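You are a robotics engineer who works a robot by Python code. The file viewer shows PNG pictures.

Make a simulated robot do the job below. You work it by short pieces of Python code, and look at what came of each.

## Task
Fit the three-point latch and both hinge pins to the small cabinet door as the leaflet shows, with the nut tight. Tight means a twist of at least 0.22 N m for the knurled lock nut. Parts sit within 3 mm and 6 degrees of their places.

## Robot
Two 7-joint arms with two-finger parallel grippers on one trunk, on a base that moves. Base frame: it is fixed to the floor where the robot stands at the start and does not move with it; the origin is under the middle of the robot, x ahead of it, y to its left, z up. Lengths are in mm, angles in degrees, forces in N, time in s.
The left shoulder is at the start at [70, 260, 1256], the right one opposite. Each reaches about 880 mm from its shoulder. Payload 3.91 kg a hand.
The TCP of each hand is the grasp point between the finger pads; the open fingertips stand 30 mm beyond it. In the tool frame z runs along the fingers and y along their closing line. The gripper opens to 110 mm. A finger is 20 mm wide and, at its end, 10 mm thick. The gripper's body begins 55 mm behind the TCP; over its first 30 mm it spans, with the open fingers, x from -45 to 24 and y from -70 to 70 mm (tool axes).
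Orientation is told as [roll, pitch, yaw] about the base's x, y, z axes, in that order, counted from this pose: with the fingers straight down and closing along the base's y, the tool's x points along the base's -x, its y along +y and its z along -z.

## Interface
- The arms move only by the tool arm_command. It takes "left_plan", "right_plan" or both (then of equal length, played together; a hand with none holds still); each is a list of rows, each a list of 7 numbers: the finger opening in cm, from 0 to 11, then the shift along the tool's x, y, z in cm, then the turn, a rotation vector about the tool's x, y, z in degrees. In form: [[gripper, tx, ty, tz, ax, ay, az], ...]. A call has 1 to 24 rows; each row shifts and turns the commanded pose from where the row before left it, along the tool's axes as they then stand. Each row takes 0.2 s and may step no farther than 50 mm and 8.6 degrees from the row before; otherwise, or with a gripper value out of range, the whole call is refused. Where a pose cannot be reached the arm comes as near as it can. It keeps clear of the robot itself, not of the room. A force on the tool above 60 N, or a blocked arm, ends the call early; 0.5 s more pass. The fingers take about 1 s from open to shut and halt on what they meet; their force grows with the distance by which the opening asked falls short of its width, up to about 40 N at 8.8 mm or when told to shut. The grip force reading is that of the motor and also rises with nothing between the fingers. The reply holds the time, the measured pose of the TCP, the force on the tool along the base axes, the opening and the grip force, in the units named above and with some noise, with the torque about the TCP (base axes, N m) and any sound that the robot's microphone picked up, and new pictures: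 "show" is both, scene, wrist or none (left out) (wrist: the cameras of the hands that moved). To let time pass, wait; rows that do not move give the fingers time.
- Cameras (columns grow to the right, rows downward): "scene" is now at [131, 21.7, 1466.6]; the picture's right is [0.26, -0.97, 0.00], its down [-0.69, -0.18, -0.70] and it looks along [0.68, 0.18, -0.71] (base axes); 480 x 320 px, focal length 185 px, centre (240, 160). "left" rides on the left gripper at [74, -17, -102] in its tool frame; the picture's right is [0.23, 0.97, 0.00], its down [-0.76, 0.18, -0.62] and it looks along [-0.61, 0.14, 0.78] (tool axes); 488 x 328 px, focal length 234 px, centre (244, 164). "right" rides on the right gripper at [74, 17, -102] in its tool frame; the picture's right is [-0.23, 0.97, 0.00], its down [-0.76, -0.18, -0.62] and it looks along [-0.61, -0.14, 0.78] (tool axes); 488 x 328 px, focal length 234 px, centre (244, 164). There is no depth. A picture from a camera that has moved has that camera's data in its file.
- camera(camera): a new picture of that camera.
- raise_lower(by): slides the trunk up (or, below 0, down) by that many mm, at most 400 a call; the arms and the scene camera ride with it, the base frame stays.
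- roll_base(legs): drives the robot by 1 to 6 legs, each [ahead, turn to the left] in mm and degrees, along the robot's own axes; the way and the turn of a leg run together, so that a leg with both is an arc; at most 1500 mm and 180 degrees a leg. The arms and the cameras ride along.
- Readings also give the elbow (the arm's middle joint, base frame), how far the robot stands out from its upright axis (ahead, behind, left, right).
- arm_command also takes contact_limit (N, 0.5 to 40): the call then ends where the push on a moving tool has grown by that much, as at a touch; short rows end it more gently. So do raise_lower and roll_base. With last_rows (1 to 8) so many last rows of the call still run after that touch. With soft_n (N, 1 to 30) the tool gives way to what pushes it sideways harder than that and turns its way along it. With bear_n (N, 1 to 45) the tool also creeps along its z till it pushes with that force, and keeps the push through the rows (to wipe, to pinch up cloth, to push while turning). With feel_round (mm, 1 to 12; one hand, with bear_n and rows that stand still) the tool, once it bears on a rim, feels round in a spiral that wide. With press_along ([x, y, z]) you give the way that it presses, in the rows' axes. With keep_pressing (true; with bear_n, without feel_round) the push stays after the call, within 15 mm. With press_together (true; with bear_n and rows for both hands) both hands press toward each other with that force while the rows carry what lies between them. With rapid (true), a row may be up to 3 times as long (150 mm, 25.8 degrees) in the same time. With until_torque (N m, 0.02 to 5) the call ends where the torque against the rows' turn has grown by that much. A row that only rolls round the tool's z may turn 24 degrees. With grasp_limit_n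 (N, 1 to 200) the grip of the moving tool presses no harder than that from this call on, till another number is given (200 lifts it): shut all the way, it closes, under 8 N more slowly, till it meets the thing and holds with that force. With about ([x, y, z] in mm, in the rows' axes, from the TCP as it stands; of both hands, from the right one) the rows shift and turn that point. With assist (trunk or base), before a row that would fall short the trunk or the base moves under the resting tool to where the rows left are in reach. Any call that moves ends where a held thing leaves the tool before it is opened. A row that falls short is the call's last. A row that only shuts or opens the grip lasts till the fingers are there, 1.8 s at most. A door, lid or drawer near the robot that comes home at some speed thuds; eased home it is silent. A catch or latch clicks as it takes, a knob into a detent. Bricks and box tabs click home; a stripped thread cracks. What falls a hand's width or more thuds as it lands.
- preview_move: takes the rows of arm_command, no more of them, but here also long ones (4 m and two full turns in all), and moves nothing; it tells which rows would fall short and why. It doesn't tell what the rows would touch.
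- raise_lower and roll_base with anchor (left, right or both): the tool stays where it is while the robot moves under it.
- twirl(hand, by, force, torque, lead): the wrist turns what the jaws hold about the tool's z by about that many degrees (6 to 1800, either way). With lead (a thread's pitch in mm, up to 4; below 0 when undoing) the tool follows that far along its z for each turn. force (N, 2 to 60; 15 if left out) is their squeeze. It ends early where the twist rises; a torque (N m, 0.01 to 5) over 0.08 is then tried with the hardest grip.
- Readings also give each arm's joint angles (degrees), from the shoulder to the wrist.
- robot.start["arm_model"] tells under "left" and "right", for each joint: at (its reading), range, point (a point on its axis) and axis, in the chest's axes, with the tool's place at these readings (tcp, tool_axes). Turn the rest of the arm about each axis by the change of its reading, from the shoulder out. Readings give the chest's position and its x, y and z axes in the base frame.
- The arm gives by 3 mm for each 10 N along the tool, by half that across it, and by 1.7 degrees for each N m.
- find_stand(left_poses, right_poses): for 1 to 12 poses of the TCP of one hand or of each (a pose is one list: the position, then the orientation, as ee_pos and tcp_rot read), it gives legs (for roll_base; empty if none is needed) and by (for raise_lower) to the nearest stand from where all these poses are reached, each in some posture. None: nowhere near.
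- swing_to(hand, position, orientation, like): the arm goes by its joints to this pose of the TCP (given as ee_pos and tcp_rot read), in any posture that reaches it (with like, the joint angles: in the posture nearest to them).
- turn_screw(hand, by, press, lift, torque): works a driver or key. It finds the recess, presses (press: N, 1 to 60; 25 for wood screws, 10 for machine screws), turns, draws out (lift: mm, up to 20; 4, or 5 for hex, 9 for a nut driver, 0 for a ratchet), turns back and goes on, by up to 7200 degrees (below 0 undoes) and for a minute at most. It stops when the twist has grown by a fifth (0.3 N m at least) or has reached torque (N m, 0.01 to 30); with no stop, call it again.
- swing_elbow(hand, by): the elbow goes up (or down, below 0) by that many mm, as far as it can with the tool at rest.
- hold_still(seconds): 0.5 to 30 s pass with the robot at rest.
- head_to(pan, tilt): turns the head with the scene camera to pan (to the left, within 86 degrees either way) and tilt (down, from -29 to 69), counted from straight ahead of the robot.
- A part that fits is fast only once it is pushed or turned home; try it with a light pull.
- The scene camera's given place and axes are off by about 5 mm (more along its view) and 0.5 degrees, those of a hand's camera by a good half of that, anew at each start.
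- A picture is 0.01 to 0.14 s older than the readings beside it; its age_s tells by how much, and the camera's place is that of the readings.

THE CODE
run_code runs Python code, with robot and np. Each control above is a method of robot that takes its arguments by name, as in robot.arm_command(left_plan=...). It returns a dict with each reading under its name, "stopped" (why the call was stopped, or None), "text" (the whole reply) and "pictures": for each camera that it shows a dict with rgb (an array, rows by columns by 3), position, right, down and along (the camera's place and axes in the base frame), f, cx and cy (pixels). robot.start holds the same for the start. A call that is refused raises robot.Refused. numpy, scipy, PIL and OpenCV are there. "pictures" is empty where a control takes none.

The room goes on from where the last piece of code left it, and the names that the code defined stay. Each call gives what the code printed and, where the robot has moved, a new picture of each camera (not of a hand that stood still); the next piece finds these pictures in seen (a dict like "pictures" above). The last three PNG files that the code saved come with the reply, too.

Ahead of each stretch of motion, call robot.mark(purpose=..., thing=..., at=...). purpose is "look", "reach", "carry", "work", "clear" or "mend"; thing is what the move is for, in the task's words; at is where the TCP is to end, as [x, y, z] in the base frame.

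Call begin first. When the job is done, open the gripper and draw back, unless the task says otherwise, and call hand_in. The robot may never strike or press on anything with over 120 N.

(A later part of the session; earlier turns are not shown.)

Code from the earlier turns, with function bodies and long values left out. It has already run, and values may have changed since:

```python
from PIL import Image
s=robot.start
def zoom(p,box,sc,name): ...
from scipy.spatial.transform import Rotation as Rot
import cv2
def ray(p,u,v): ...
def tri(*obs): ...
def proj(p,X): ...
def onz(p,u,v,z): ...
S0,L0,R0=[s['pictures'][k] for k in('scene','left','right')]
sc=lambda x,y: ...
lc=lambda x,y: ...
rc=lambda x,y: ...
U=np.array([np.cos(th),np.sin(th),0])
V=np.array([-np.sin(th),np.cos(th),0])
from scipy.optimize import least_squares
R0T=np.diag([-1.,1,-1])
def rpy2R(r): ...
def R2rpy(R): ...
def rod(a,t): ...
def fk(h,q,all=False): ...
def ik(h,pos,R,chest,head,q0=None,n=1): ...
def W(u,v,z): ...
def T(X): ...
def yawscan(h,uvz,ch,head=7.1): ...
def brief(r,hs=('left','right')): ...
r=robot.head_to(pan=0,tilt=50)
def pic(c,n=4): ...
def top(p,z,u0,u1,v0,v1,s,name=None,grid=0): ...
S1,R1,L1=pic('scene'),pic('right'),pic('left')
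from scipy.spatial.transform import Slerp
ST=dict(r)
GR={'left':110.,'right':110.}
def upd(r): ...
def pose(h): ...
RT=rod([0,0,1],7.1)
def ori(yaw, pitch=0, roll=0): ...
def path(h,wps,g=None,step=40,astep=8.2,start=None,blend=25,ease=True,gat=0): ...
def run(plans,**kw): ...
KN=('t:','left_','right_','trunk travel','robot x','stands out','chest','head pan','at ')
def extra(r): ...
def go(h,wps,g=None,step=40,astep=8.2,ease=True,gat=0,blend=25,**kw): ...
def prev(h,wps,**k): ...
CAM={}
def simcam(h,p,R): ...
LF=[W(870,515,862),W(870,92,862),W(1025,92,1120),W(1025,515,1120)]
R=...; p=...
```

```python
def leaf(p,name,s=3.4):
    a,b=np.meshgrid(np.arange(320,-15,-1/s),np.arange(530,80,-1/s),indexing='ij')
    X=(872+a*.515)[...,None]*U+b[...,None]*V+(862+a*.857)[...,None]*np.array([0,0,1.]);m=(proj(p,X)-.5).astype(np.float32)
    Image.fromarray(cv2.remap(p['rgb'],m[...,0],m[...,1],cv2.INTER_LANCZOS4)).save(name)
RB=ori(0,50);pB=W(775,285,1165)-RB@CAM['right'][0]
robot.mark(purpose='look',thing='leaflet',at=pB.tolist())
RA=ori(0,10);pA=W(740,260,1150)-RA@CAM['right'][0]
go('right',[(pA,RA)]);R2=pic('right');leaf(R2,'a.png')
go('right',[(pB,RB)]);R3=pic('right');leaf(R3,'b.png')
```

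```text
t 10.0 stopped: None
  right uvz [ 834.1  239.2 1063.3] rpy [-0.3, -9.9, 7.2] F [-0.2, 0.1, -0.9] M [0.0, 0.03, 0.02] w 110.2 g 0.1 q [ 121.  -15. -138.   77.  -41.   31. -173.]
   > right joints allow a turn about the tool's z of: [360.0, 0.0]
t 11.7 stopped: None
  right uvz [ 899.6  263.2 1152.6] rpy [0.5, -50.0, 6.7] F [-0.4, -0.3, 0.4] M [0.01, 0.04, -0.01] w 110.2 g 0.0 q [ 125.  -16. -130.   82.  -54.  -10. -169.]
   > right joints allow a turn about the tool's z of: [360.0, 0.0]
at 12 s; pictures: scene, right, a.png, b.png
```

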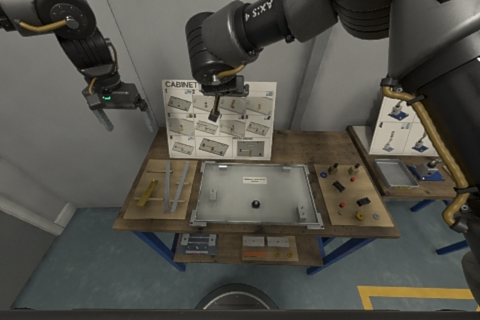

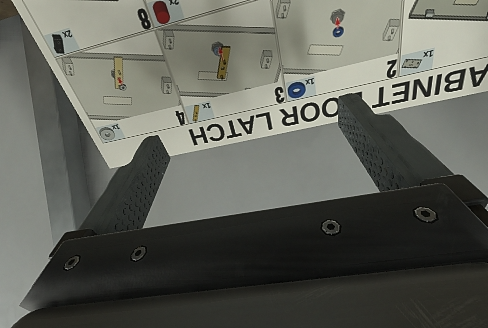

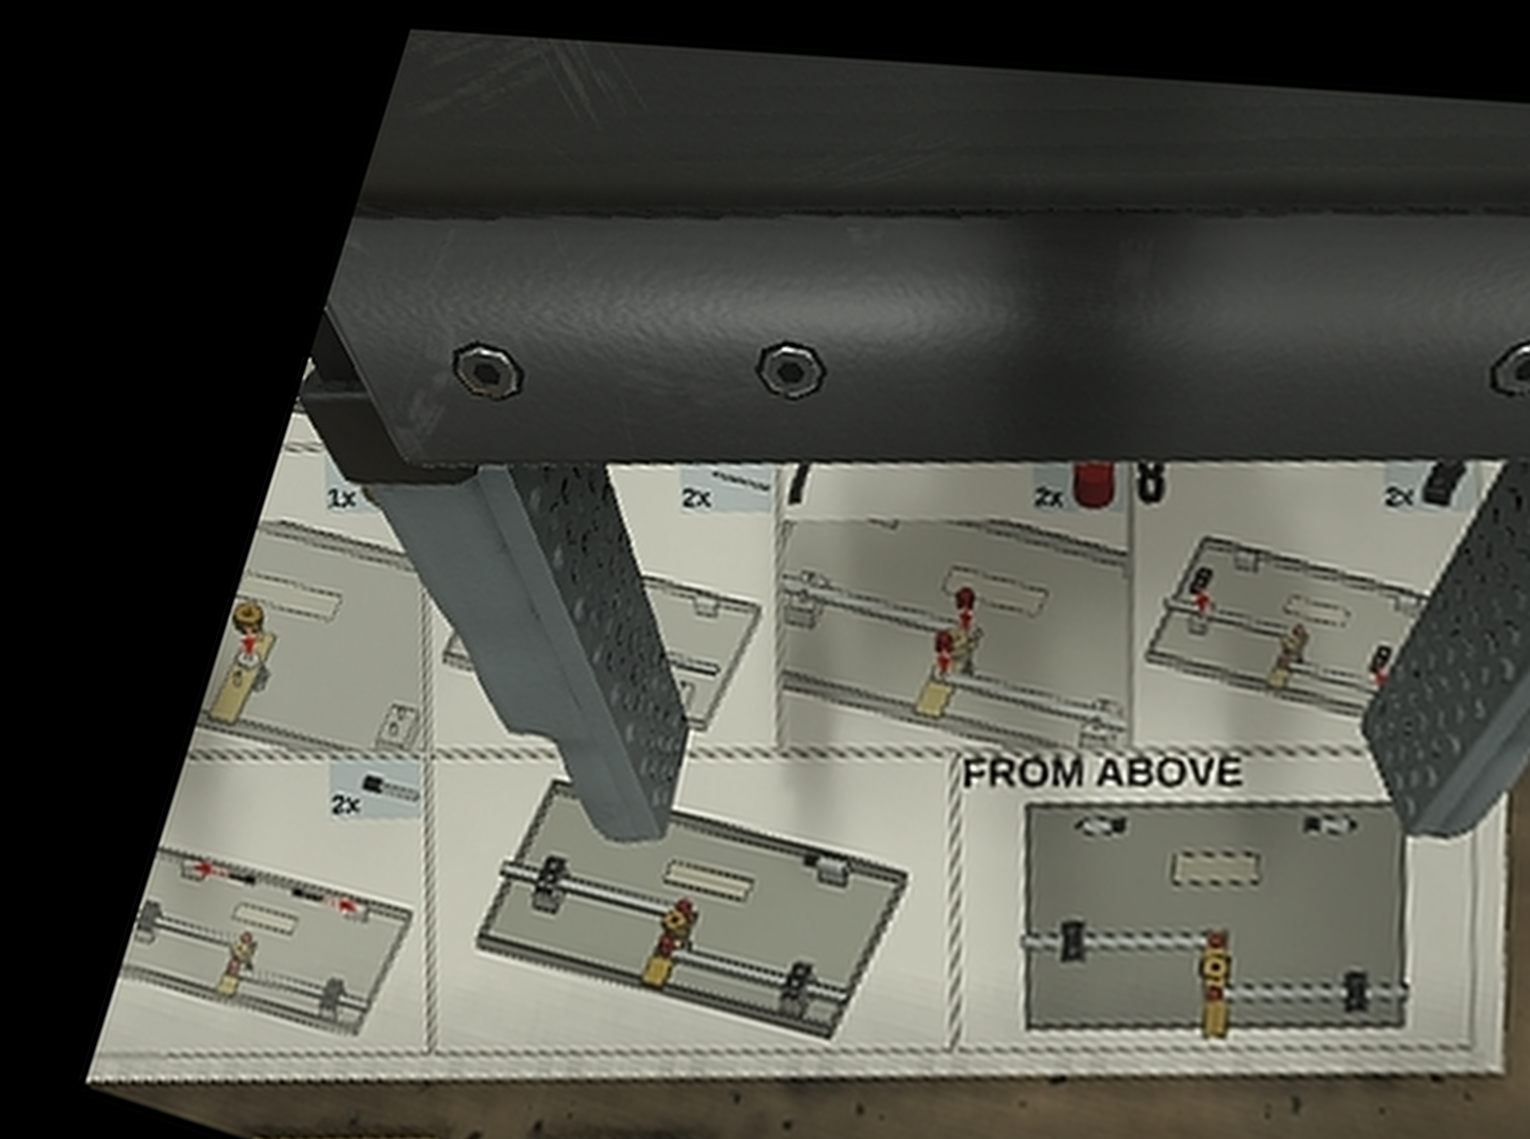

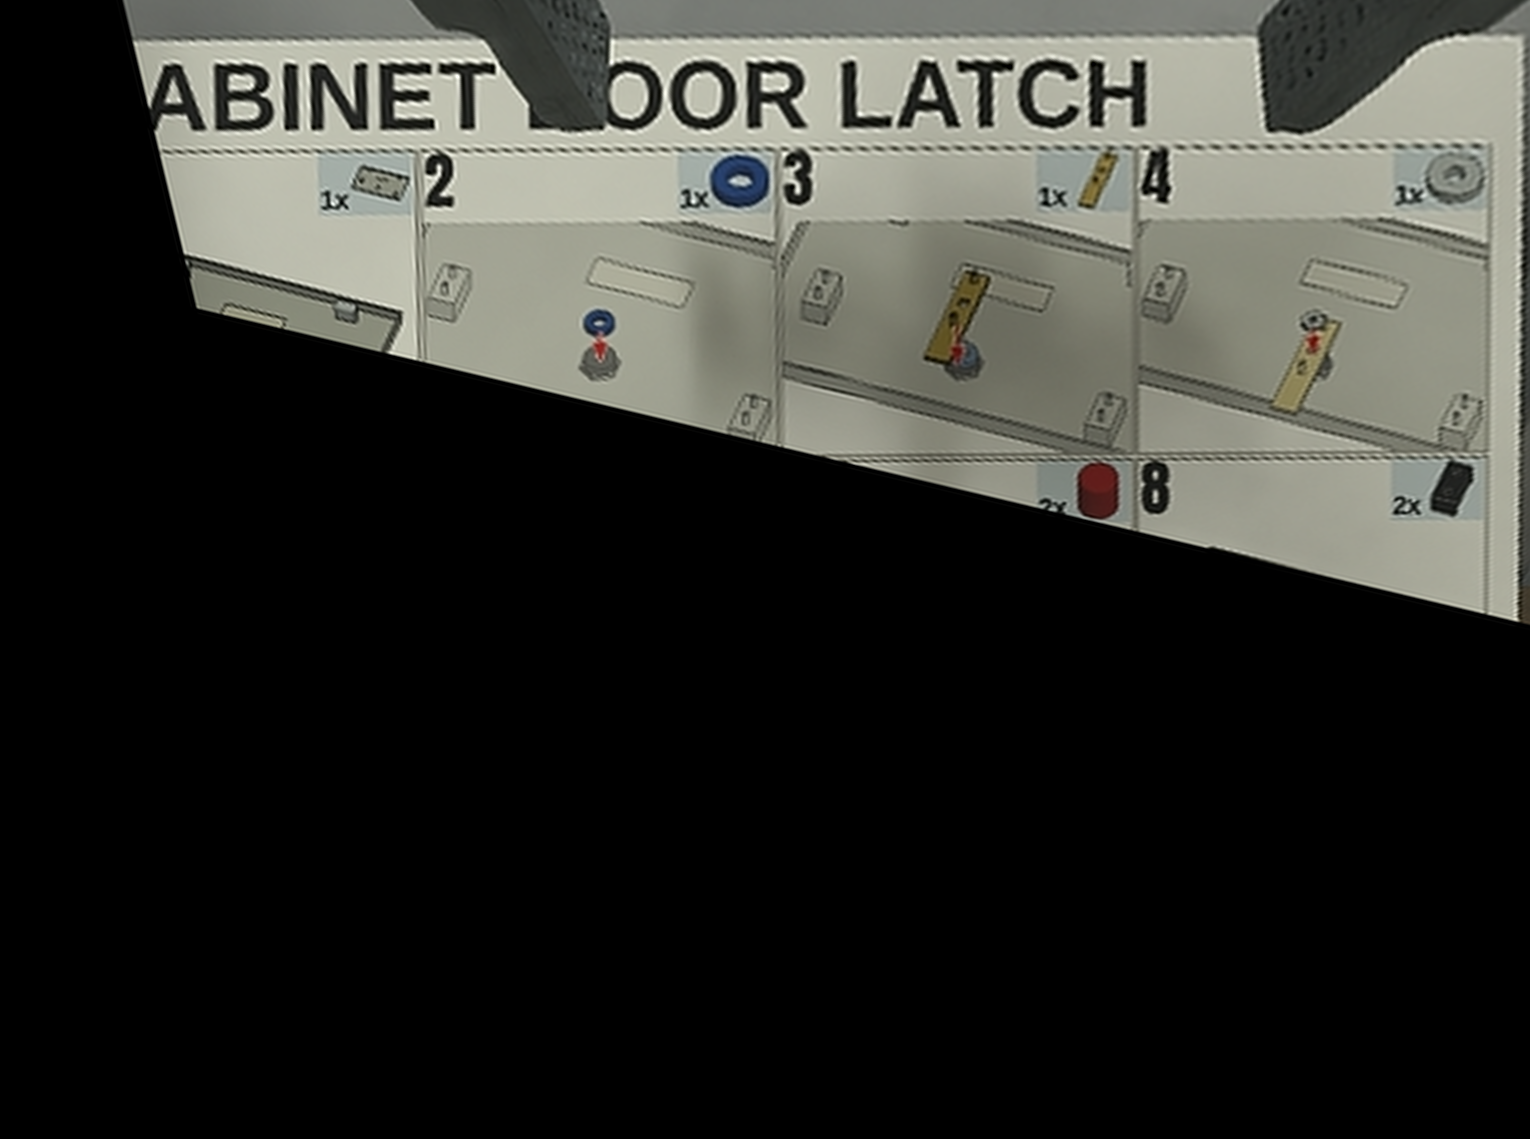

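```python
def camoff(h,p):
    pp,RR=pose(h);return RR.T@(p['position']-pp),np.degrees(Rot.from_matrix(RR.T@np.array([p['right'],p['down'],p['along']]).T@CAM[h][1].T).as_rotvec())
print(camoff('right',R3),camoff('left',L1))
robot.mark(purpose='reach',thing='blue spacer ring of the latch',at=W(800,-110,897).tolist())
r=go('right',[(W(760,70,1040),ori(-60))],g=70);R4=pic('right');print(camoff('right',R4))
print(r['text'])
zoom(R4,(0,0,488,240),3,'a.png')
S2=pic('scene')
```

```text
(array([  73.58,   17.87, -102.16]), array([-0.14,  0.05, -0.09])) (array([  74.74,  -17.35, -102.24]), array([-0.16,  0.11, -0.08]))
t 14.4 stopped: None
  right uvz [ 760.8   71.2 1042.4] rpy [0.1, -0.1, -53.0] F [0.0, 0.2, 0.3] M [0.05, 0.02, -0.01] w 70.1 g 0.1 q [ 114.   17. -119.  102.  -65.   18. -125.]
   > right joints allow a turn about the tool's z of: [300.0, -50.0]
(array([  74.18,   18.15, -103.  ]), array([-0.04,  0.03, -0.01]))
t: 14.4
left_ee_pos: [707.4, 623.9, 1122.4]
left_tcp_rot: [-0.1, 0.1, 8.5]
left_wrist_force: [-0.5, -0.4, 0.5]
left_torque: [-0.01, 0.0, 0.03]
left_grip_width: 109.9
left_grasp_force: 0.0
left_joint angles: [118.0, 36.2, -112.1, 93.5, -83.9, 22.0, 144.1]
left_elbow: [498.9, 741.7, 1396.4]
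right_ee_pos: [746.2, 164.7, 1042.4]
right_tcp_rot: [0.1, -0.1, -53.0]
right_wrist_force: [0.0, 0.2, 0.3]
right_torque: [0.05, 0.02, -0.01]
right_grip_width: 70.1
right_grasp_force: 0.1
right_joint angles: [114.0, 17.0, -118.7, 102.5, -64.6, 17.8, -124.9]
right_elbow: [670.3, -48.0, 1391.6]
right joints allow a turn about the tool's z of: [300.0, -50.0]
trunk travel left (down, up): [-766.0, 174.0]
robot x, y, heading: [210.8, 231.9, 8.6]
stands out: [603.0, 284.0, 541.0, 415.0]
chest position: [210.2, 234.1, 1254.6]
chest axes: [[0.989, 0.148, -0.0002], [-0.148, 0.989, -0.0003], [0.0001, 0.0003, 1.0]]
head pan, tilt: [0.0, 50.0]
at 14 s; pictures: scene, right, a.png
```

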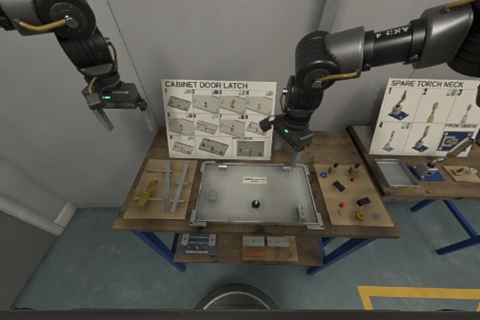

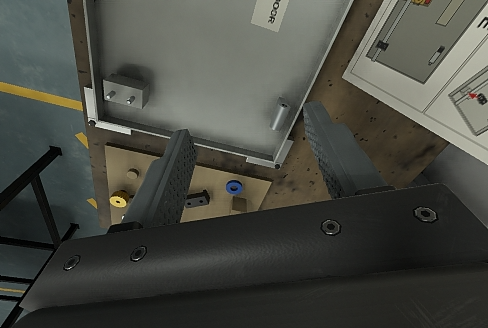

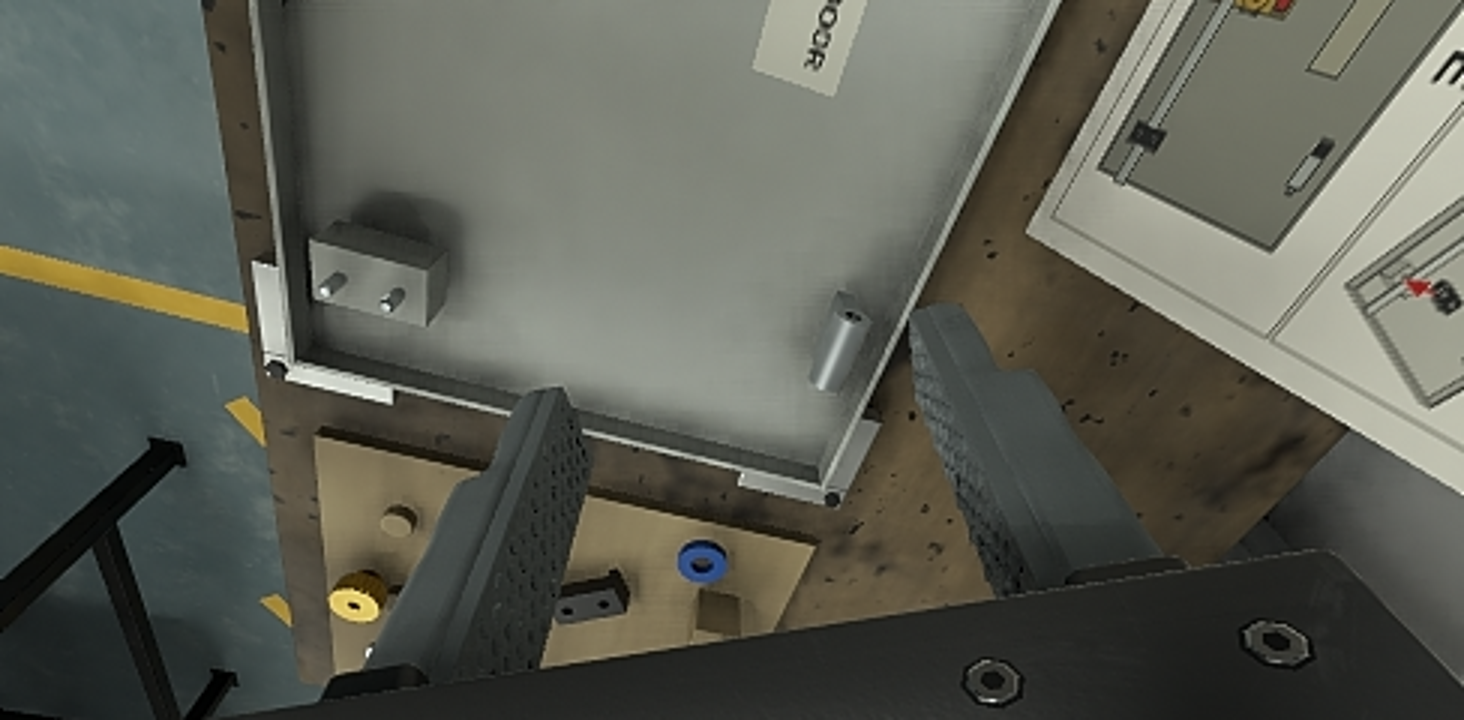

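```python
L1b=pic('left',1);print(L1['position'],L1b['position'],L1['along']-L1b['along'],S1['position'],S2['position'])
def fromtop(p,z,x,y,u1=960,v1=620,s=1.6): return (p,)+tuple(proj(p,W(u1-y/s,v1-x/s,z)))
X,e=tri(fromtop(R1,865,1177,245),(R4,702/3,564/3),fromtop(S1,865,1167,261));print(T(X),e)
r=go('right',[(W(800,-110,1010),ori(-90))],g=45);R5=pic('right');print(camoff('right',R5))
zoom(R5,(0,0,488,240),3,'a.png')
```

```text
[ 636.1  595.9 1224.5] [ 636.   596.2 1224.5] [0. 0. 0.] [ 337.9  252.1 1459.9] [ 337.9  252.5 1459. ]
[ 798.85 -110.64  872.64] [1.26, 2.77, 1.77]
t 16.1 stopped: None
  right uvz [ 798.5 -109.5 1007.5] rpy [-0.2, -0.1, -82.7] F [0.3, 0.8, -0.6] M [-0.02, 0.0, -0.01] w 45.1 g 0.0 q [ 112.   36. -127.   95.  -66.   16. -122.]
   > right joints allow a turn about the tool's z of: [300.0, -50.0]
(array([  73.17,   17.3 , -104.79]), array([-0.02, -0.03, -0.26]))
at 16 s; pictures: scene, right, a.png
```

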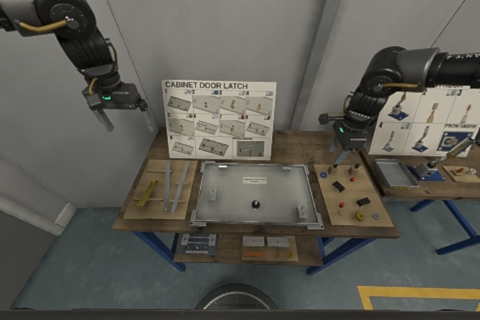

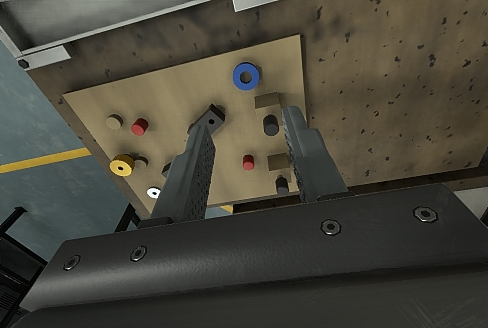

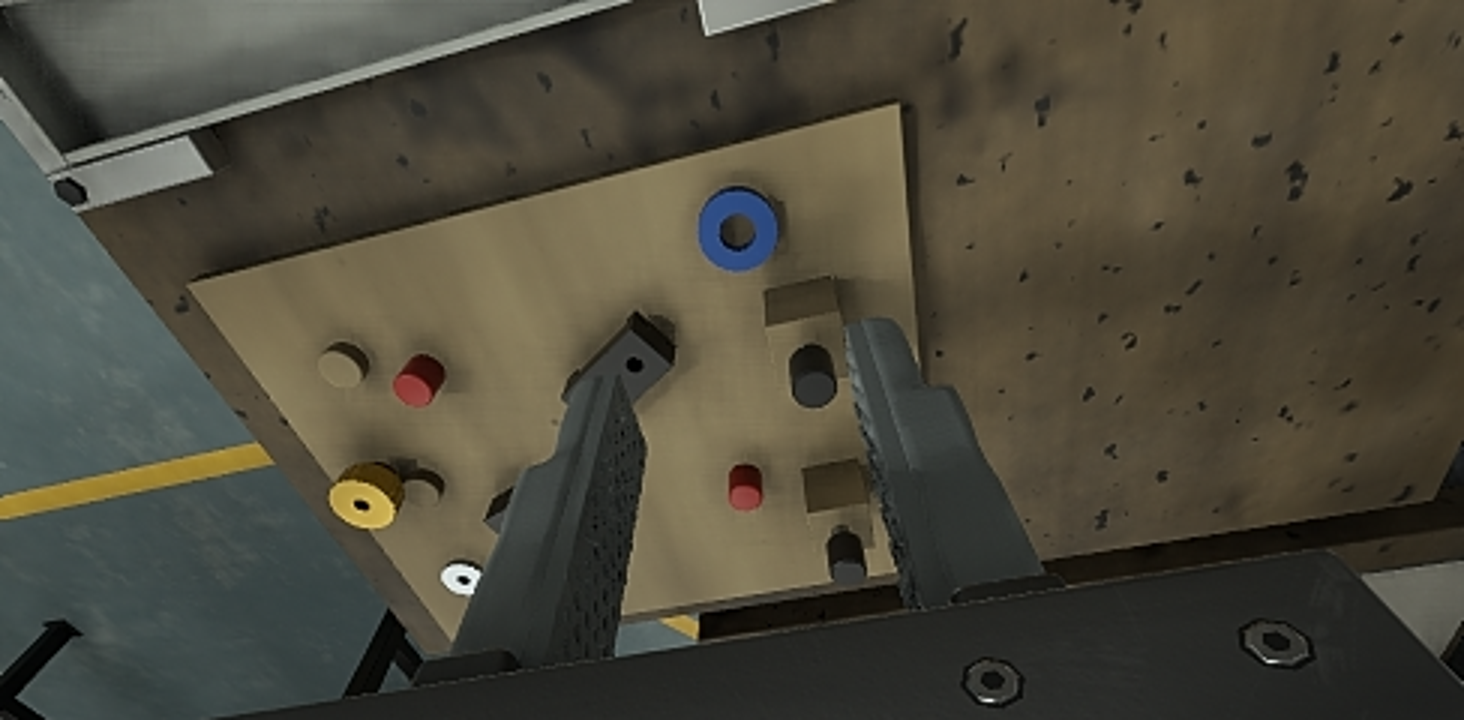

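```python
PICS={}
def reg(n,p):
    p['cam']={'S':'scene','R':'right','L':'left'}[n[0]];PICS[n]=p;return p
for n in 'S0 S1 S2 R0 R1 R2 R3 R4 R5 L0 L1'.split():reg(n,globals()[n])
DEL={c:np.zeros(8) for c in('scene','left','right')}
def cor(n,D=None):
    p=PICS[n];d=(D or DEL)[p['cam']];A=np.array([p['right'],p['down'],p['along']]).T
    B=A@Rot.from_rotvec(np.radians(d[3:6])).as_matrix()
    return dict(rgb=p['rgb'],position=p['position']+A@d[:3],right=B[:,0],down=B[:,1],along=B[:,2],f=p['f']*(1+d[6]/100),cx=p['cx'],cy=p['cy'])
def patch(n,X,e1,e2,half,s):
    p=cor(n);a=np.arange(-half*s,half*s+1)/s;aa,bb=np.meshgrid(a,a)
    Q=X+aa[...,None]*e1+bb[...,None]*e2
    if (X-p['position'])@p['along']<30:return None
    m=(proj(p,Q)-.5).astype(np.float32);H,Wd=p['rgb'].shape[:2]
    c=proj(p,X)
    if not(6<c[0]<Wd-6 and 6<c[1]<(H if n[0]=='S' else 225)):return None
    return cv2.GaussianBlur(cv2.remap(p['rgb'].mean(2).astype(np.float32),m[...,0],m[...,1],cv2.INTER_CUBIC,borderMode=cv2.BORDER_REPLICATE),(0,0),.9*s)
def match(X,e1,e2,names,half=14,srch=8,s=2,thr=.82):
    names=sorted(names,key=lambda n:np.linalg.norm(PICS[n]['position']-X))
    for i,n0 in enumerate(names[:-1]):
        t=patch(n0,X,e1,e2,half,s)
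        if t is None:continue
        gx,gy=np.gradient(t);ev=np.linalg.eigvalsh([[np.mean(gx*gx),np.mean(gx*gy)],[np.mean(gx*gy),np.mean(gy*gy)]])
        if ev[0]<.08 or ev[0]<.25*ev[1]:continue
        out=[(n0,*proj(cor(n0),X))]
        for n in names[i+1:]:
            w=patch(n,X,e1,e2,half+srch,s)
            if w is None:continue
            c=cv2.matchTemplate(w,t,cv2.TM_CCOEFF_NORMED);y,x=np.unravel_index(c.argmax(),c.shape)
            if c.max()<thr or min(x,y)==0 or max(x,y)==c.shape[0]-1:continue
            dx=.5*(c[y,x-1]-c[y,x+1])/(c[y,x-1]-2*c[y,x]+c[y,x+1]);dy=.5*(c[y-1,x]-c[y+1,x])/(c[y-1,x]-2*c[y,x]+c[y+1,x])
            out.append((n,*proj(cor(n),X+e1*((x+dx)/s-srch)+e2*((y+dy)/s-srch))))
        if len(out)>1:return out
OBS={};ZT=855.
def auto(names,srch=8):
    for k in [k for k in OBS if k[:2] in('t_','l_')]:del OBS[k]
    pts=[(u,v) for u in range(885,1050,20) for v in range(-270,70,20)]+[(u,-68) for u in range(600,870,20)]+[(u,385) for u in range(600,870,20)]+[(582,v) for v in range(-280,620,25)]+[(u,v) for u in range(885,1050,20) for v in range(545,610,20)]
    for u,v in pts:
        o=match(W(u,v,ZT),U,V,names,half=14 if u>880 else 9,srch=srch)
        if o:OBS['t_%d_%d'%(u,v)]=o
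    e=U*.515+[0,0,.857]
    for a in range(20,300,22):
        for v in range(110,510,25):
            o=match(W(872,v,862)+a*e,e,V,names,srch=srch+3,thr=.85)
            if o:OBS['l_%d_%d'%(a,v)]=o
PTS={}
def BA(fprior=.01,verbose=True):
    global ZT
    cams=list(DEL);keys=list(OBS);names=list(PICS)
    ip=np.array([i for i,k in enumerate(keys) for o in OBS[k]]);ic=np.array([names.index(o[0]) for k in keys for o in OBS[k]]);uv=np.array([o[1:] for k in keys for o in OBS[k]],float)
    tab=np.array([k[:2]=='t_' for k in keys]);wt=np.array([1. if keys[i][:2] in('t_','l_') else 1.5 for i in ip])
    def f(x,ret=False):
        D={c:x[8*i:8*i+8] for i,c in enumerate(cams)};C=[cor(n,D) for n in names]
        O=np.array([c['position'] for c in C])[ic];A=np.array([[c['right'],c['down'],c['along']] for c in C])[ic];F=np.array([c['f'] for c in C])[ic];c0=np.array([[c['cx'],c['cy']] for c in C])[ic]
        d=np.einsum('ni,nij->nj',np.c_[(uv-c0)/F[:,None],np.ones(len(F))],A);d/=np.linalg.norm(d,axis=1)[:,None]
        w=(F/((O[:,2]-870)/np.maximum(-d[:,2],.4)))**2
        M=(np.eye(3)-d[:,:,None]*d[:,None,:])*w[:,None,None];AA=np.zeros((len(keys),3,3));bb=np.zeros((len(keys),3))
        np.add.at(AA,ip,M);np.add.at(bb,ip,np.einsum('nij,nj->ni',M,O));AA[tab,2,2]+=100;bb[tab,2]+=100*x[-1]
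        X=np.linalg.solve(AA,bb[...,None])[...,0];q=np.einsum('nij,nj->ni',A,X[ip]-O);e=c0+F[:,None]*q[:,:2]/q[:,2:]-uv
        if ret:return X,e
        pr=np.concatenate([D[c]/(np.array([3,3,3,.3,.3,.3,fprior,1])*(1.8 if c=='scene' else 1))*.3 for c in cams])
        return np.r_[(e*wt[:,None]).ravel(),pr]
    r=least_squares(f,np.r_[np.concatenate([DEL[c] for c in cams]),ZT],loss='cauchy',f_scale=.4)
    for i,c in enumerate(cams):DEL[c]=r.x[8*i:8*i+8]
    ZT=r.x[-1];X,e=f(r.x,True);sd=np.sqrt(np.diag(np.linalg.pinv(r.jac.T@r.jac)))*.3
    for i,c in enumerate(cams):print(c,DEL[c][:7],'sd',sd[8*i:8*i+7])
    print('ZT %.2f'%ZT,sd[-1].round(2),'npts',len(keys),{n:(int((ic==i).sum()),round(float(np.median(np.linalg.norm(e[ic==i],axis=1))),2)) for i,n in enumerate(names) if (ic==i).any()})
    for i,k in enumerate(keys):
        PTS[k]=X[i]
        if verbose and k[:2] not in('t_','l_'):print(k,T(X[i]),np.linalg.norm(e[ip==i],axis=1))
OBS['scrNR']=[('R5',68/3,192/3),('R4',275/3,369/3),('R1',)+fromtop(R1,865,1080,583)[1:],('R0',200+528/4,542/4),('L0',62/3,88/3),('S1',)+fromtop(S1,865,1073,593)[1:]]
OBS['scrFR']=[('R4',832/3,499/3),('R1',)+fromtop(R1,865,1077,162)[1:]]
OBS['scrNL']=[('L0',972/3,187/3),('S1',)+fromtop(S1,865,397,589)[1:]]
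OBS['brdFL']=[('R5',900/3,103/3),('R4',814/3,546/3),('R1',)+fromtop(R1,865,1132,163)[1:]]
OBS['brdNL']=[('R5',187/3,284/3),('R4',315/3,436/3),('R1',)+fromtop(R1,865,1135,569)[1:],('R0',200+464/4,572/4)]
OBS['ring']=[('R5',737/3,232/3),('R4',702/3,564/3),('R1',)+fromtop(R1,865,1177,245)[1:],('L0',122/3,450/3)]
OBS['nut']=[('R5',361/3,505/3),('R4',354/3,606/3),('R1',)+fromtop(R1,865,1308,522)[1:],('R0',200+317/4,670/4)]
OBS['washer']=[('R5',463/3,580/3),('R1',)+fromtop(R1,865,1392,513)[1:],('R0',200+216/4,689/4)]
BA()
auto([n for n in PICS if n[0]!='S']);BA()
```

```text
scene [ 2.48 -1.49  2.49  0.25  0.13 -0.6   0.  ] sd [5.35 4.57 5.48 0.46 0.43 0.76 0.02]
left [ 2.44  3.17 -7.97 -0.21  0.03 -0.07 -0.  ] sd [2.4  3.48 3.4  0.3  0.23 0.26 0.01]
right [-0.79 -1.81  2.12 -0.08 -0.28  0.03 -0.  ] sd [1.43 2.56 3.02 0.13 0.18 0.09 0.01]
ZT 855.00 0.0 npts 8 {'S1': (2, 0.02), 'R0': (4, 0.29), 'R1': (7, 0.25), 'R4': (6, 0.43), 'R5': (6, 0.31), 'L0': (3, 0.07)}
scrNR [592.98 -52.29 876.63] [0.47 0.54 0.13 0.25 0.09 0.03]
scrFR [847.13 -50.54 876.57] [0.31 0.5 ]
scrNL [590.88 362.06 878.06] [0.03 0.02]
brdFL [853.18 -87.64 869.54] [0.62 0.56 0.25]
brdNL [603.7  -88.2  871.14] [0.37 0.47 0.85 0.59]
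ring [ 797.62 -112.01  876.02] [0.07 0.13 0.24 0.07]
nut [ 626.52 -179.7   892.04] [0.21 0.39 0.25 0.2 ]
washer [ 634.72 -242.84  875.89] [0.25 0.37 0.33]
scene [ 1.42 -0.34  2.96  0.11  0.04 -1.11  0.  ] sd [4.96 3.99 5.83 0.39 0.41 0.62 0.02]
left [-0.46  2.02 -4.61 -0.25  0.08 -0.08  0.  ] sd [1.02 1.33 1.38 0.15 0.11 0.08 0.01]
right [-0.15 -2.31  2.87 -0.03 -0.41  0.03  0.32] sd [0.29 1.23 0.99 0.05 0.03 0.03 0.14]
ZT 861.21 1.56 npts 143 {'S1': (2, 0.02), 'R0': (9, 0.22), 'R1': (120, 0.14), 'R2': (92, 0.13), 'R4': (44, 0.27), 'R5': (46, 0.2), 'L0': (13, 0.39), 'L1': (20, 0.13)}
scrNR [593.28 -52.5  875.52] [0.54 0.73 0.05 0.63 0.93 0.01]
scrFR [847.02 -50.92 874.95] [0.33 0.54]
scrNL [600.22 371.06 842.21] [0.03 0.03]
brdFL [853.22 -88.13 867.66] [0.69 0.66 0.25]
brdNL [603.63 -88.54 869.61] [0.24 0.48 0.68 0.39]
ring [ 797.62 -112.33  874.51] [0.1  0.24 0.25 0.09]
nut [ 626.4  -180.14  890.38] [0.21 0.43 0.14 0.19]
washer [ 634.56 -243.3   874.2 ] [0.2  0.51 0.3 ]
at 16 s; pictures: none, as the robot has not moved
```

```python
def tiles(items,name,half=20,sc=10,cols=3,marks=None):
    ims=[]
    for it in items:
        n,u,v=it[:3];p=PICS[n] if isinstance(n,str) else n;u0,v0=int(round(u))-half,int(round(v))-half
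        im=np.array(Image.fromarray(p['rgb']).crop((u0,v0,u0+2*half,v0+2*half)).resize((2*half*sc,)*2,Image.BICUBIC)).astype(float)
        im=np.ascontiguousarray((255*np.clip(im/np.percentile(im,99.7),0,1)**.8).astype(np.uint8))
        st=5 if sc>=8 else 10
        for a in range((u0//st+1)*st,u0+2*half,st):
            cv2.line(im,((a-u0)*sc,0),((a-u0)*sc,6),(255,255,0));cv2.putText(im,str(a),((a-u0)*sc-11,17),0,.36,(255,255,0),1)
        for a in range((v0//st+1)*st,v0+2*half,st):
            cv2.line(im,(0,(a-v0)*sc),(6,(a-v0)*sc),(255,255,0));cv2.putText(im,str(a),(8,(a-v0)*sc+4),0,.36,(255,255,0),1)
        if len(it)>3:
            for j,q in enumerate(it[3]):
                q=np.atleast_2d(q);col=[(0,255,0),(255,0,255),(0,255,255),(255,128,0),(255,0,0)][j%5];qq=((q-[u0,v0])*sc*16).astype(np.int32)
                if len(q)==1:cv2.circle(im,tuple(int(a) for a in qq[0]),32,col,-1,cv2.LINE_AA,4)
                else:cv2.polylines(im,[qq],False,col,1,cv2.LINE_AA,4)
        ims.append(im)
    while len(ims)%cols:ims.append(ims[0]*0)
    Image.fromarray(np.vstack([np.hstack(ims[i:i+cols]) for i in range(0,len(ims),cols)])).save(name)
tiles([('R3',156,150),('R4',185,142),('R5',203,137),('R3',350,108),('R4',312,114),('R5',290,119)],'a.png',half=22,sc=11)
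```

```text
at 16 s; pictures: a.png
```

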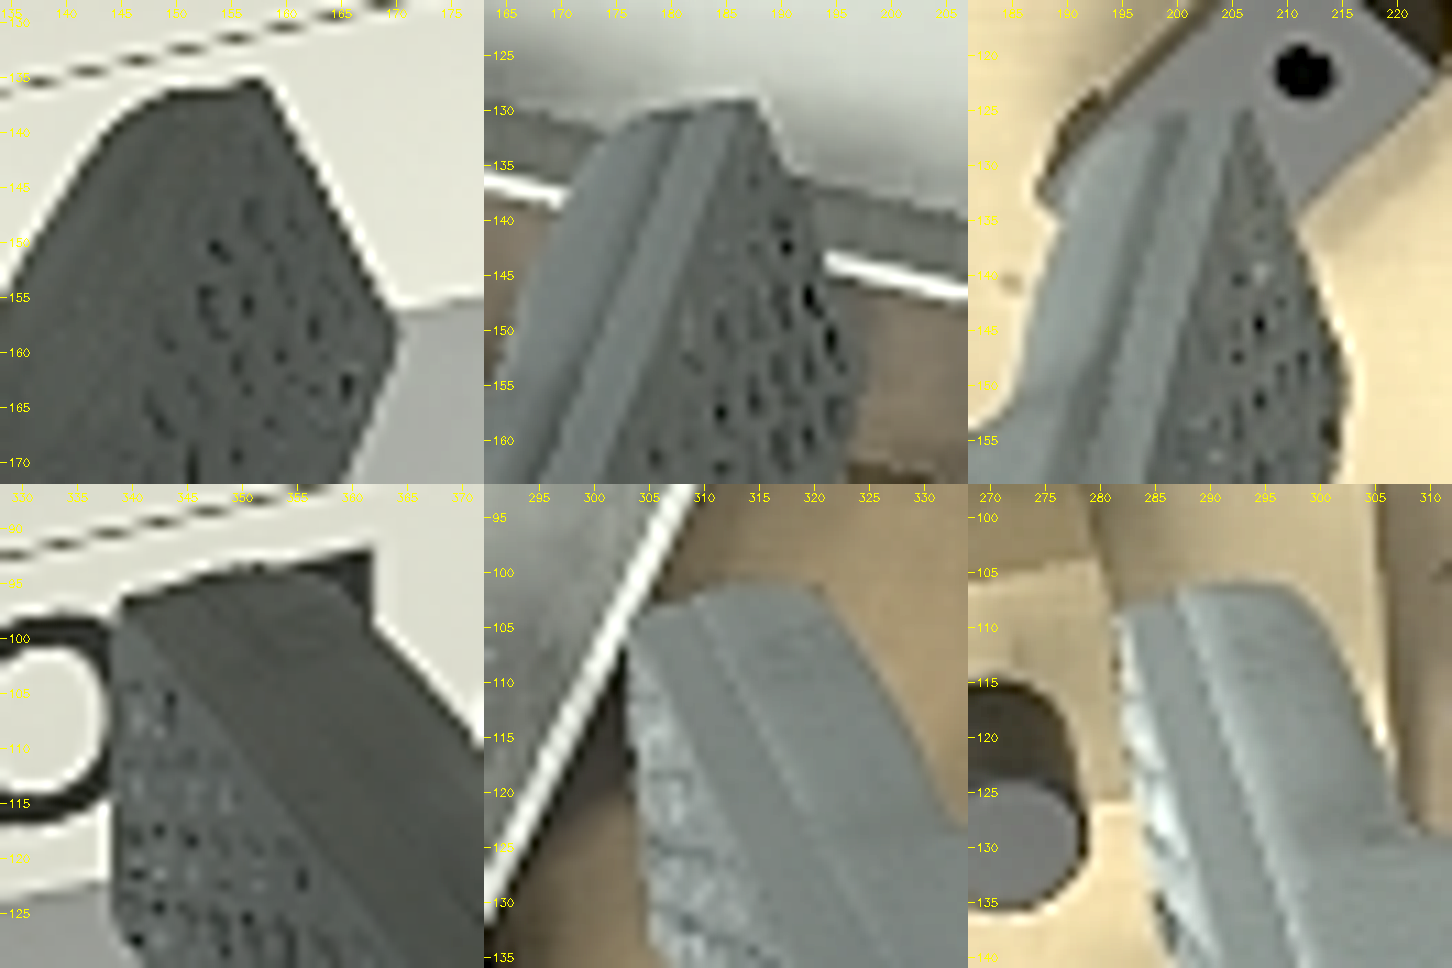

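```python
def nomcam(sg):
    a=np.radians(13.15)*sg;t=np.radians(38.52)
    rad=np.array([np.cos(a),np.sin(a),0]);z=np.array([0,0,1.])
    return (np.array([73.9,17.3*sg,-102.3]),np.array([[-np.sin(a),np.cos(a),0],-rad*np.cos(t)-z*np.sin(t),-rad*np.sin(t)+z*np.cos(t)]).T)
CAM={'right':nomcam(1),'left':nomcam(-1)}
def toolcam(h,d=None):
    d=DEL[h] if d is None else d;A=CAM[h][1];B=A@Rot.from_rotvec(np.radians(d[3:6])).as_matrix()
    return dict(position=CAM[h][0]+A@d[:3],right=B[:,0],down=B[:,1],along=B[:,2],f=234.3*(1+d[6]/100),cx=244,cy=164)
FING={'right':[],'left':[]}
for w,c in [(110.2,[(157.7,134.6),(170.8,158.3),(338.3,96.3),(338.0,126.5)]),(70.1,[(187.2,128.6),(198,153),(303,103.8),(305.2,133.5)]),(45.1,[(206.6,124.3),(215.9,149.5),(281.3,108.3),(285.2,137.5)])]:
    for (x,y),q in zip([(1,-1),(-1,-1),(1,1),(-1,1)],c):
        FING['right'].append((x,y*w/2,q));print(x*10,y*w/2,onz(toolcam('right'),*q,30),onz(toolcam('right',np.zeros(8)),*q,30))
print(toolcam('right')['position'],camoff('right',R5),camoff('left',L1b))
```

```text
10 -55.1 [ 10.29 -55.33  30.  ] [  8.24 -56.19  30.  ]
-10 -55.1 [ -9.22 -55.17  30.  ] [-11.84 -55.95  30.  ]
10 55.1 [10.01 56.23 30.  ] [ 8.2  58.77 30.  ]
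-10 55.1 [-9.99 56.26 30.  ] [-12.46  58.92  30.  ]
10 -35.05 [ 10.07 -35.34  30.  ] [  8.06 -35.66  30.  ]
-10 -35.05 [ -9.26 -35.36  30.  ] [-11.84 -35.6   30.  ]
10 35.05 [10.05 36.39 30.  ] [ 8.2  38.25 30.  ]
-10 35.05 [-10.41  36.14  30.  ] [-12.93  38.11  30.  ]
10 -22.55 [ 10.16 -22.51  30.  ] [  8.18 -22.48  30.  ]
-10 -22.55 [ -9.27 -22.7   30.  ] [-11.84 -22.58  30.  ]
10 22.55 [10.14 23.77 30.  ] [ 8.27 25.21 30.  ]
-10 22.55 [-10.48  23.46  30.  ] [-13.02  25.01  30.  ]
[ 73.95  17.16 -98.61] (array([  73.17,   17.3 , -104.79]), array([ 0.08, -0.07, -0.27])) (array([  75.02,  -17.2 , -102.14]), array([-0.02,  0.04, -0.09]))
at 16 s; pictures: none, as the robot has not moved
```

```python
def BA(fprior=.3,verbose=True):
    global ZT
    cams=list(DEL);keys=list(OBS);names=list(PICS)
    ip=np.array([i for i,k in enumerate(keys) for o in OBS[k]]);ic=np.array([names.index(o[0]) for k in keys for o in OBS[k]]);uv=np.array([o[1:] for k in keys for o in OBS[k]],float)
    tab=np.array([k[:2]=='t_' for k in keys]);wt=np.array([{'t_':.8,'l_':.5}.get(keys[i][:2],1.2) for i in ip])
    def f(x,ret=False):
        D={c:x[8*i:8*i+8] for i,c in enumerate(cams)};C=[cor(n,D) for n in names]
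        O=np.array([c['position'] for c in C])[ic];A=np.array([[c['right'],c['down'],c['along']] for c in C])[ic];F=np.array([c['f'] for c in C])[ic];c0=np.array([[c['cx'],c['cy']] for c in C])[ic]
        d=np.einsum('ni,nij->nj',np.c_[(uv-c0)/F[:,None],np.ones(len(F))],A);d/=np.linalg.norm(d,axis=1)[:,None]
        w=(F/((O[:,2]-870)/np.maximum(-d[:,2],.4)))**2
        M=(np.eye(3)-d[:,:,None]*d[:,None,:])*w[:,None,None];AA=np.zeros((len(keys),3,3));bb=np.zeros((len(keys),3))
        np.add.at(AA,ip,M);np.add.at(bb,ip,np.einsum('nij,nj->ni',M,O));AA[tab,2,2]+=100;bb[tab,2]+=100*x[-1]
        X=np.linalg.solve(AA,bb[...,None])[...,0];q=np.einsum('nij,nj->ni',A,X[ip]-O);e=c0+F[:,None]*q[:,:2]/q[:,2:]-uv
        if ret:return X,e
        pr=np.concatenate([D[c]/(np.array([3,3,3,.3,.3,.3,fprior,1])*(1.8 if c=='scene' else 1))*.3 for c in cams])
        fg=[np.zeros(0)]+[(proj(toolcam(h,D[h]),np.array([[a*9.85,b,30] for a,b,c in FING[h]]))-np.array([c for a,b,c in FING[h]])).ravel()*.6 for h in FING if FING[h]]
        n2=(e**2).sum(1)/.25+1e-9
        return np.concatenate([(e*(wt*np.sqrt(np.log1p(n2)/n2))[:,None]).ravel(),pr]+fg)
    r=least_squares(f,np.r_[np.concatenate([DEL[c] for c in cams]),ZT],x_scale='jac',max_nfev=40)
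    for i,c in enumerate(cams):DEL[c]=r.x[8*i:8*i+8]
    ZT=r.x[-1];X,e=f(r.x,True);sd=np.sqrt(np.diag(np.linalg.pinv(r.jac.T@r.jac)))*.3
    for i,c in enumerate(cams):print(c,DEL[c][:7],'sd',sd[8*i:8*i+7])
    print('ZT %.2f'%ZT,sd[-1].round(2),'npts',len(keys),{n:(int((ic==i).sum()),round(float(np.median(np.linalg.norm(e[ic==i],axis=1))),2)) for i,n in enumerate(names) if (ic==i).any()})
    for i,k in enumerate(keys):
        PTS[k]=X[i]
        if verbose and k[:2] not in('t_','l_'):print(k,T(X[i]),np.linalg.norm(e[ip==i],axis=1))
del OBS['scrNL']
auto([n for n in PICS if n[0]!='S'],5);BA()
def pose(h):
    p=robot.camera(camera=h)['pictures'][h];A=np.array([p['right'],p['down'],p['along']]).T
    R=Rot.from_matrix(A@CAM[h][1].T).as_matrix();return p['position']-R@CAM[h][0],R
print(T(pose('right')[0]),R2rpy(RT.T@pose('right')[1]))
def tr(*o):
    X,e=tri(*[(cor(n),u,v) for n,u,v in o]);return T(X),e
print('pin1 top',tr(('R5',816/3,389/3),('S1',)+fromtop(S1,865,1273,174)[1:]))
print('pin2 top',tr(('R5',850/3,573/3),('S1',)+fromtop(S1,865,1413,174)[1:]))
def circ(n,c,r):
    a=np.linspace(0,2*np.pi,49);return proj(cor(n),W(*c)+r*(np.cos(a)[:,None]*U+np.sin(a)[:,None]*V))
c=T(PTS['ring'])
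tiles([(n,*proj(cor(n),PTS['ring']),[circ(n,c,13),circ(n,c,6),circ(n,c-[0,0,6],13)]) for n in('R5','R4','R1')],'a.png',half=20,sc=12)
top(cor('R5'),868,590,870,-300,-60,4.5,'b.png',10);
```

```text
scene [ 1.94 -2.8   0.12  0.29  0.19 -0.2   0.01] sd [4.38 4.29 5.13 0.39 0.38 0.5  0.53]
left [ 0.78  3.88 -3.96  0.05 -0.01  0.03 -0.11] sd [1.09 1.28 1.18 0.17 0.12 0.1  0.27]
right [-0.59 -2.1   5.63  0.08 -0.4   0.06 -0.28] sd [0.13 0.12 0.37 0.02 0.02 0.02 0.09]
ZT 860.09 0.37 npts 125 {'S1': (1, 0.01), 'R0': (13, 0.26), 'R1': (107, 0.15), 'R2': (88, 0.15), 'R4': (33, 0.31), 'R5': (38, 0.15), 'L0': (9, 0.3), 'L1': (18, 0.17)}
scrNR [592.88 -52.81 874.45] [0.48 0.73 0.02 0.39 0.73 0.01]
scrFR [846.96 -51.6  873.37] [0.31 0.51]
brdFL [852.87 -88.68 866.37] [0.61 0.53 0.28]
brdNL [603.25 -88.76 868.59] [0.26 0.51 0.81 0.5 ]
ring [ 797.19 -112.84  873.25] [0.12 0.24 0.25 0.08]
nut [ 625.96 -180.34  889.36] [0.15 0.47 0.32 0.21]
washer [ 634.01 -243.51  873.15] [0.11 0.37 0.26]
[ 798.7  -110.47 1010.11] [ -0.28  -0.17 -89.53]
pin1 top (array([ 813.77, -146.49,  923.41]), [0.69, 0.18])
pin2 top (array([ 814.09, -226.16,  923.5 ]), [0.34, 0.11])
at 16 s; pictures: a.png, b.png
```

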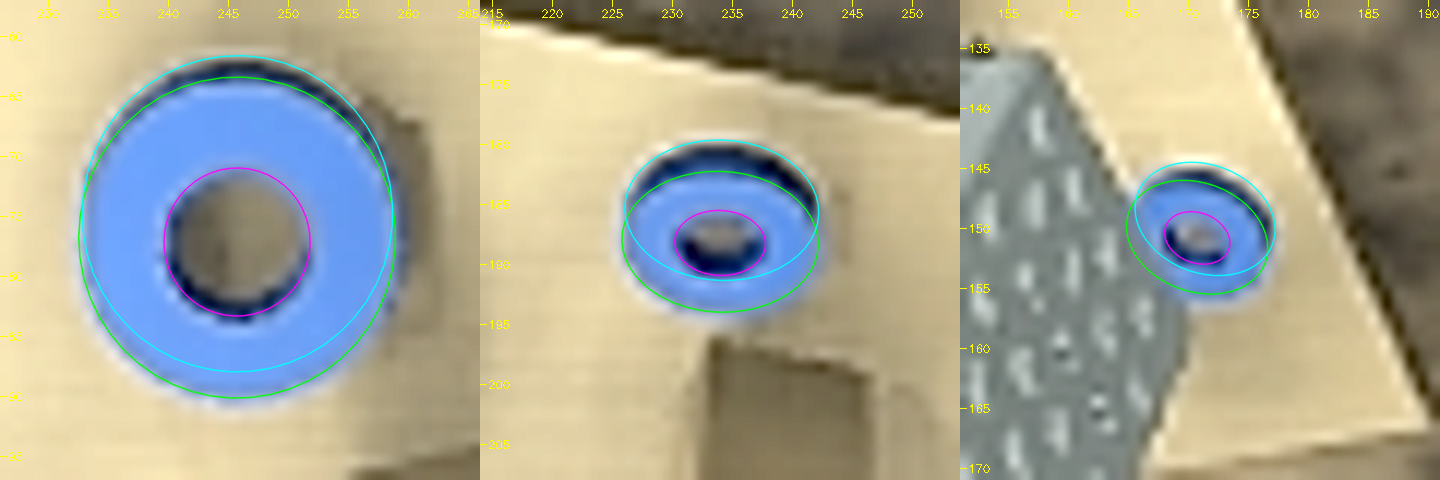

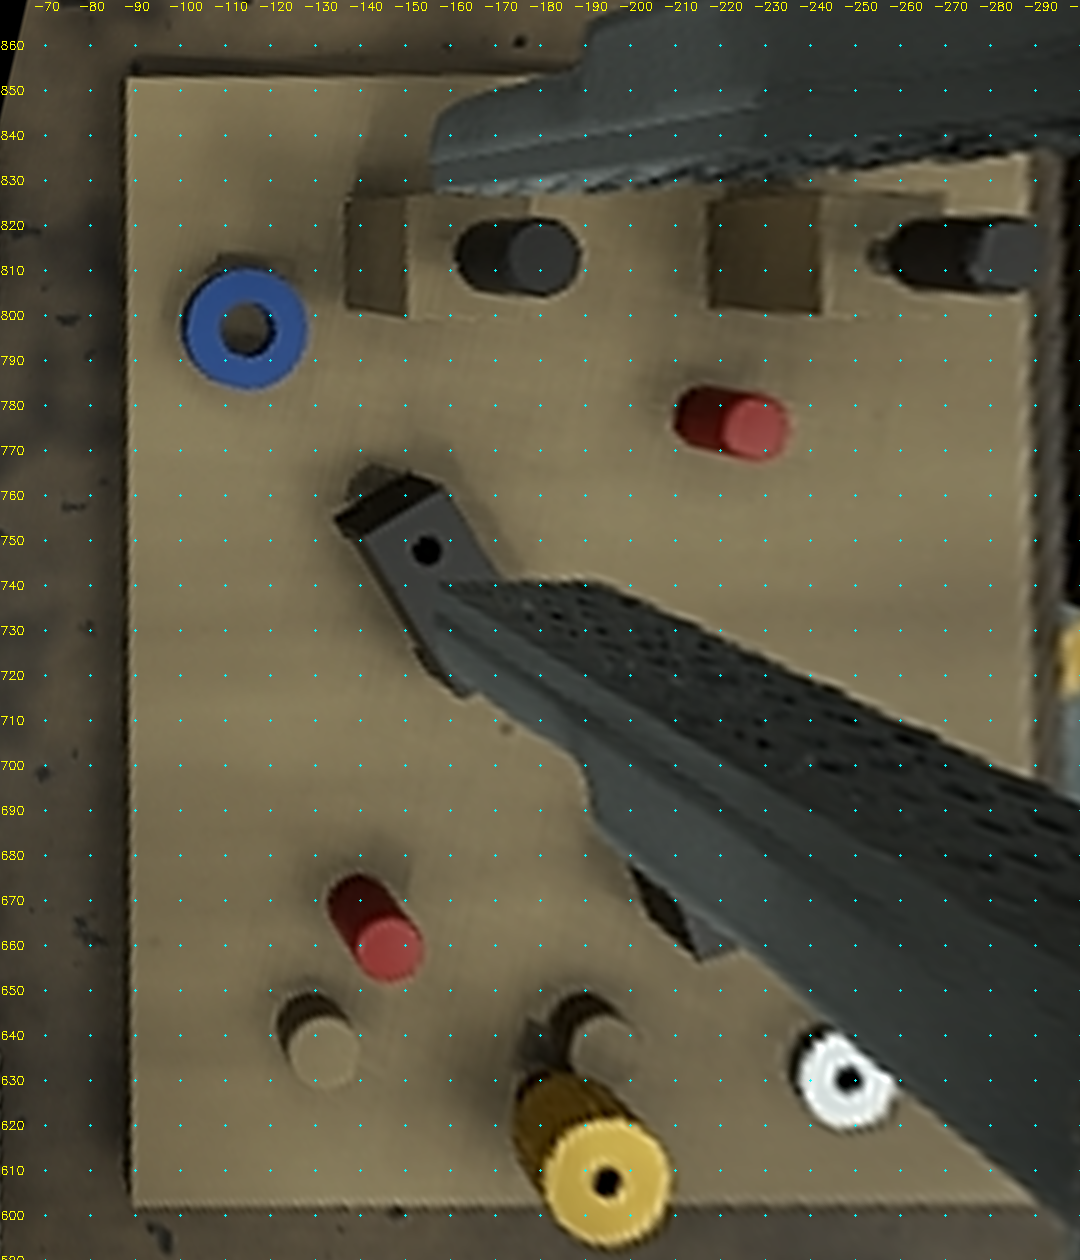

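```python
def where(h):
    p,R=pose(h);print('  exact',h,T(p),R2rpy(RT.T@R));return T(p)
def snap(h,n=3):
    c=h[0].upper();k=c+str(1+max(int(x[1:]) for x in PICS if x[0]==c));p=reg(k,pic(h,n))
    if h!='scene':p['tcp']=pose(h);p['w']=ST[h+'_grip_width']
    print('  picture',k);return k
def grip(h,w,n=1,**kw): return run({h:[[w/10,0,0,0,0,0,0]]*n},**kw)
go('right',[(W(797.2,-113.2,915),ori(-90))],g=38,step=30);where('right');k=snap('right')
tiles([(k,*proj(cor(k),PTS['ring']),[circ(k,c,13),circ(k,c,6)])],'a.png',half=50,sc=8,cols=1)
```

```text
t 17.6 stopped: None
  right uvz [ 800.  -110.8  913.6] rpy [0.3, -0.3, -83.0] F [0.2, 0.5, -0.2] M [0.01, 0.02, 0.03] w 37.9 g 0.2 q [  99.   36. -125.   90.  -60.    7. -124.]
   > right joints allow a turn about the tool's z of: [300.0, -50.0]
  exact right [ 799.24 -111.37  915.45] [  0.23  -0.25 -90.19]
  picture R6
at 18 s; pictures: scene, right, a.png
```

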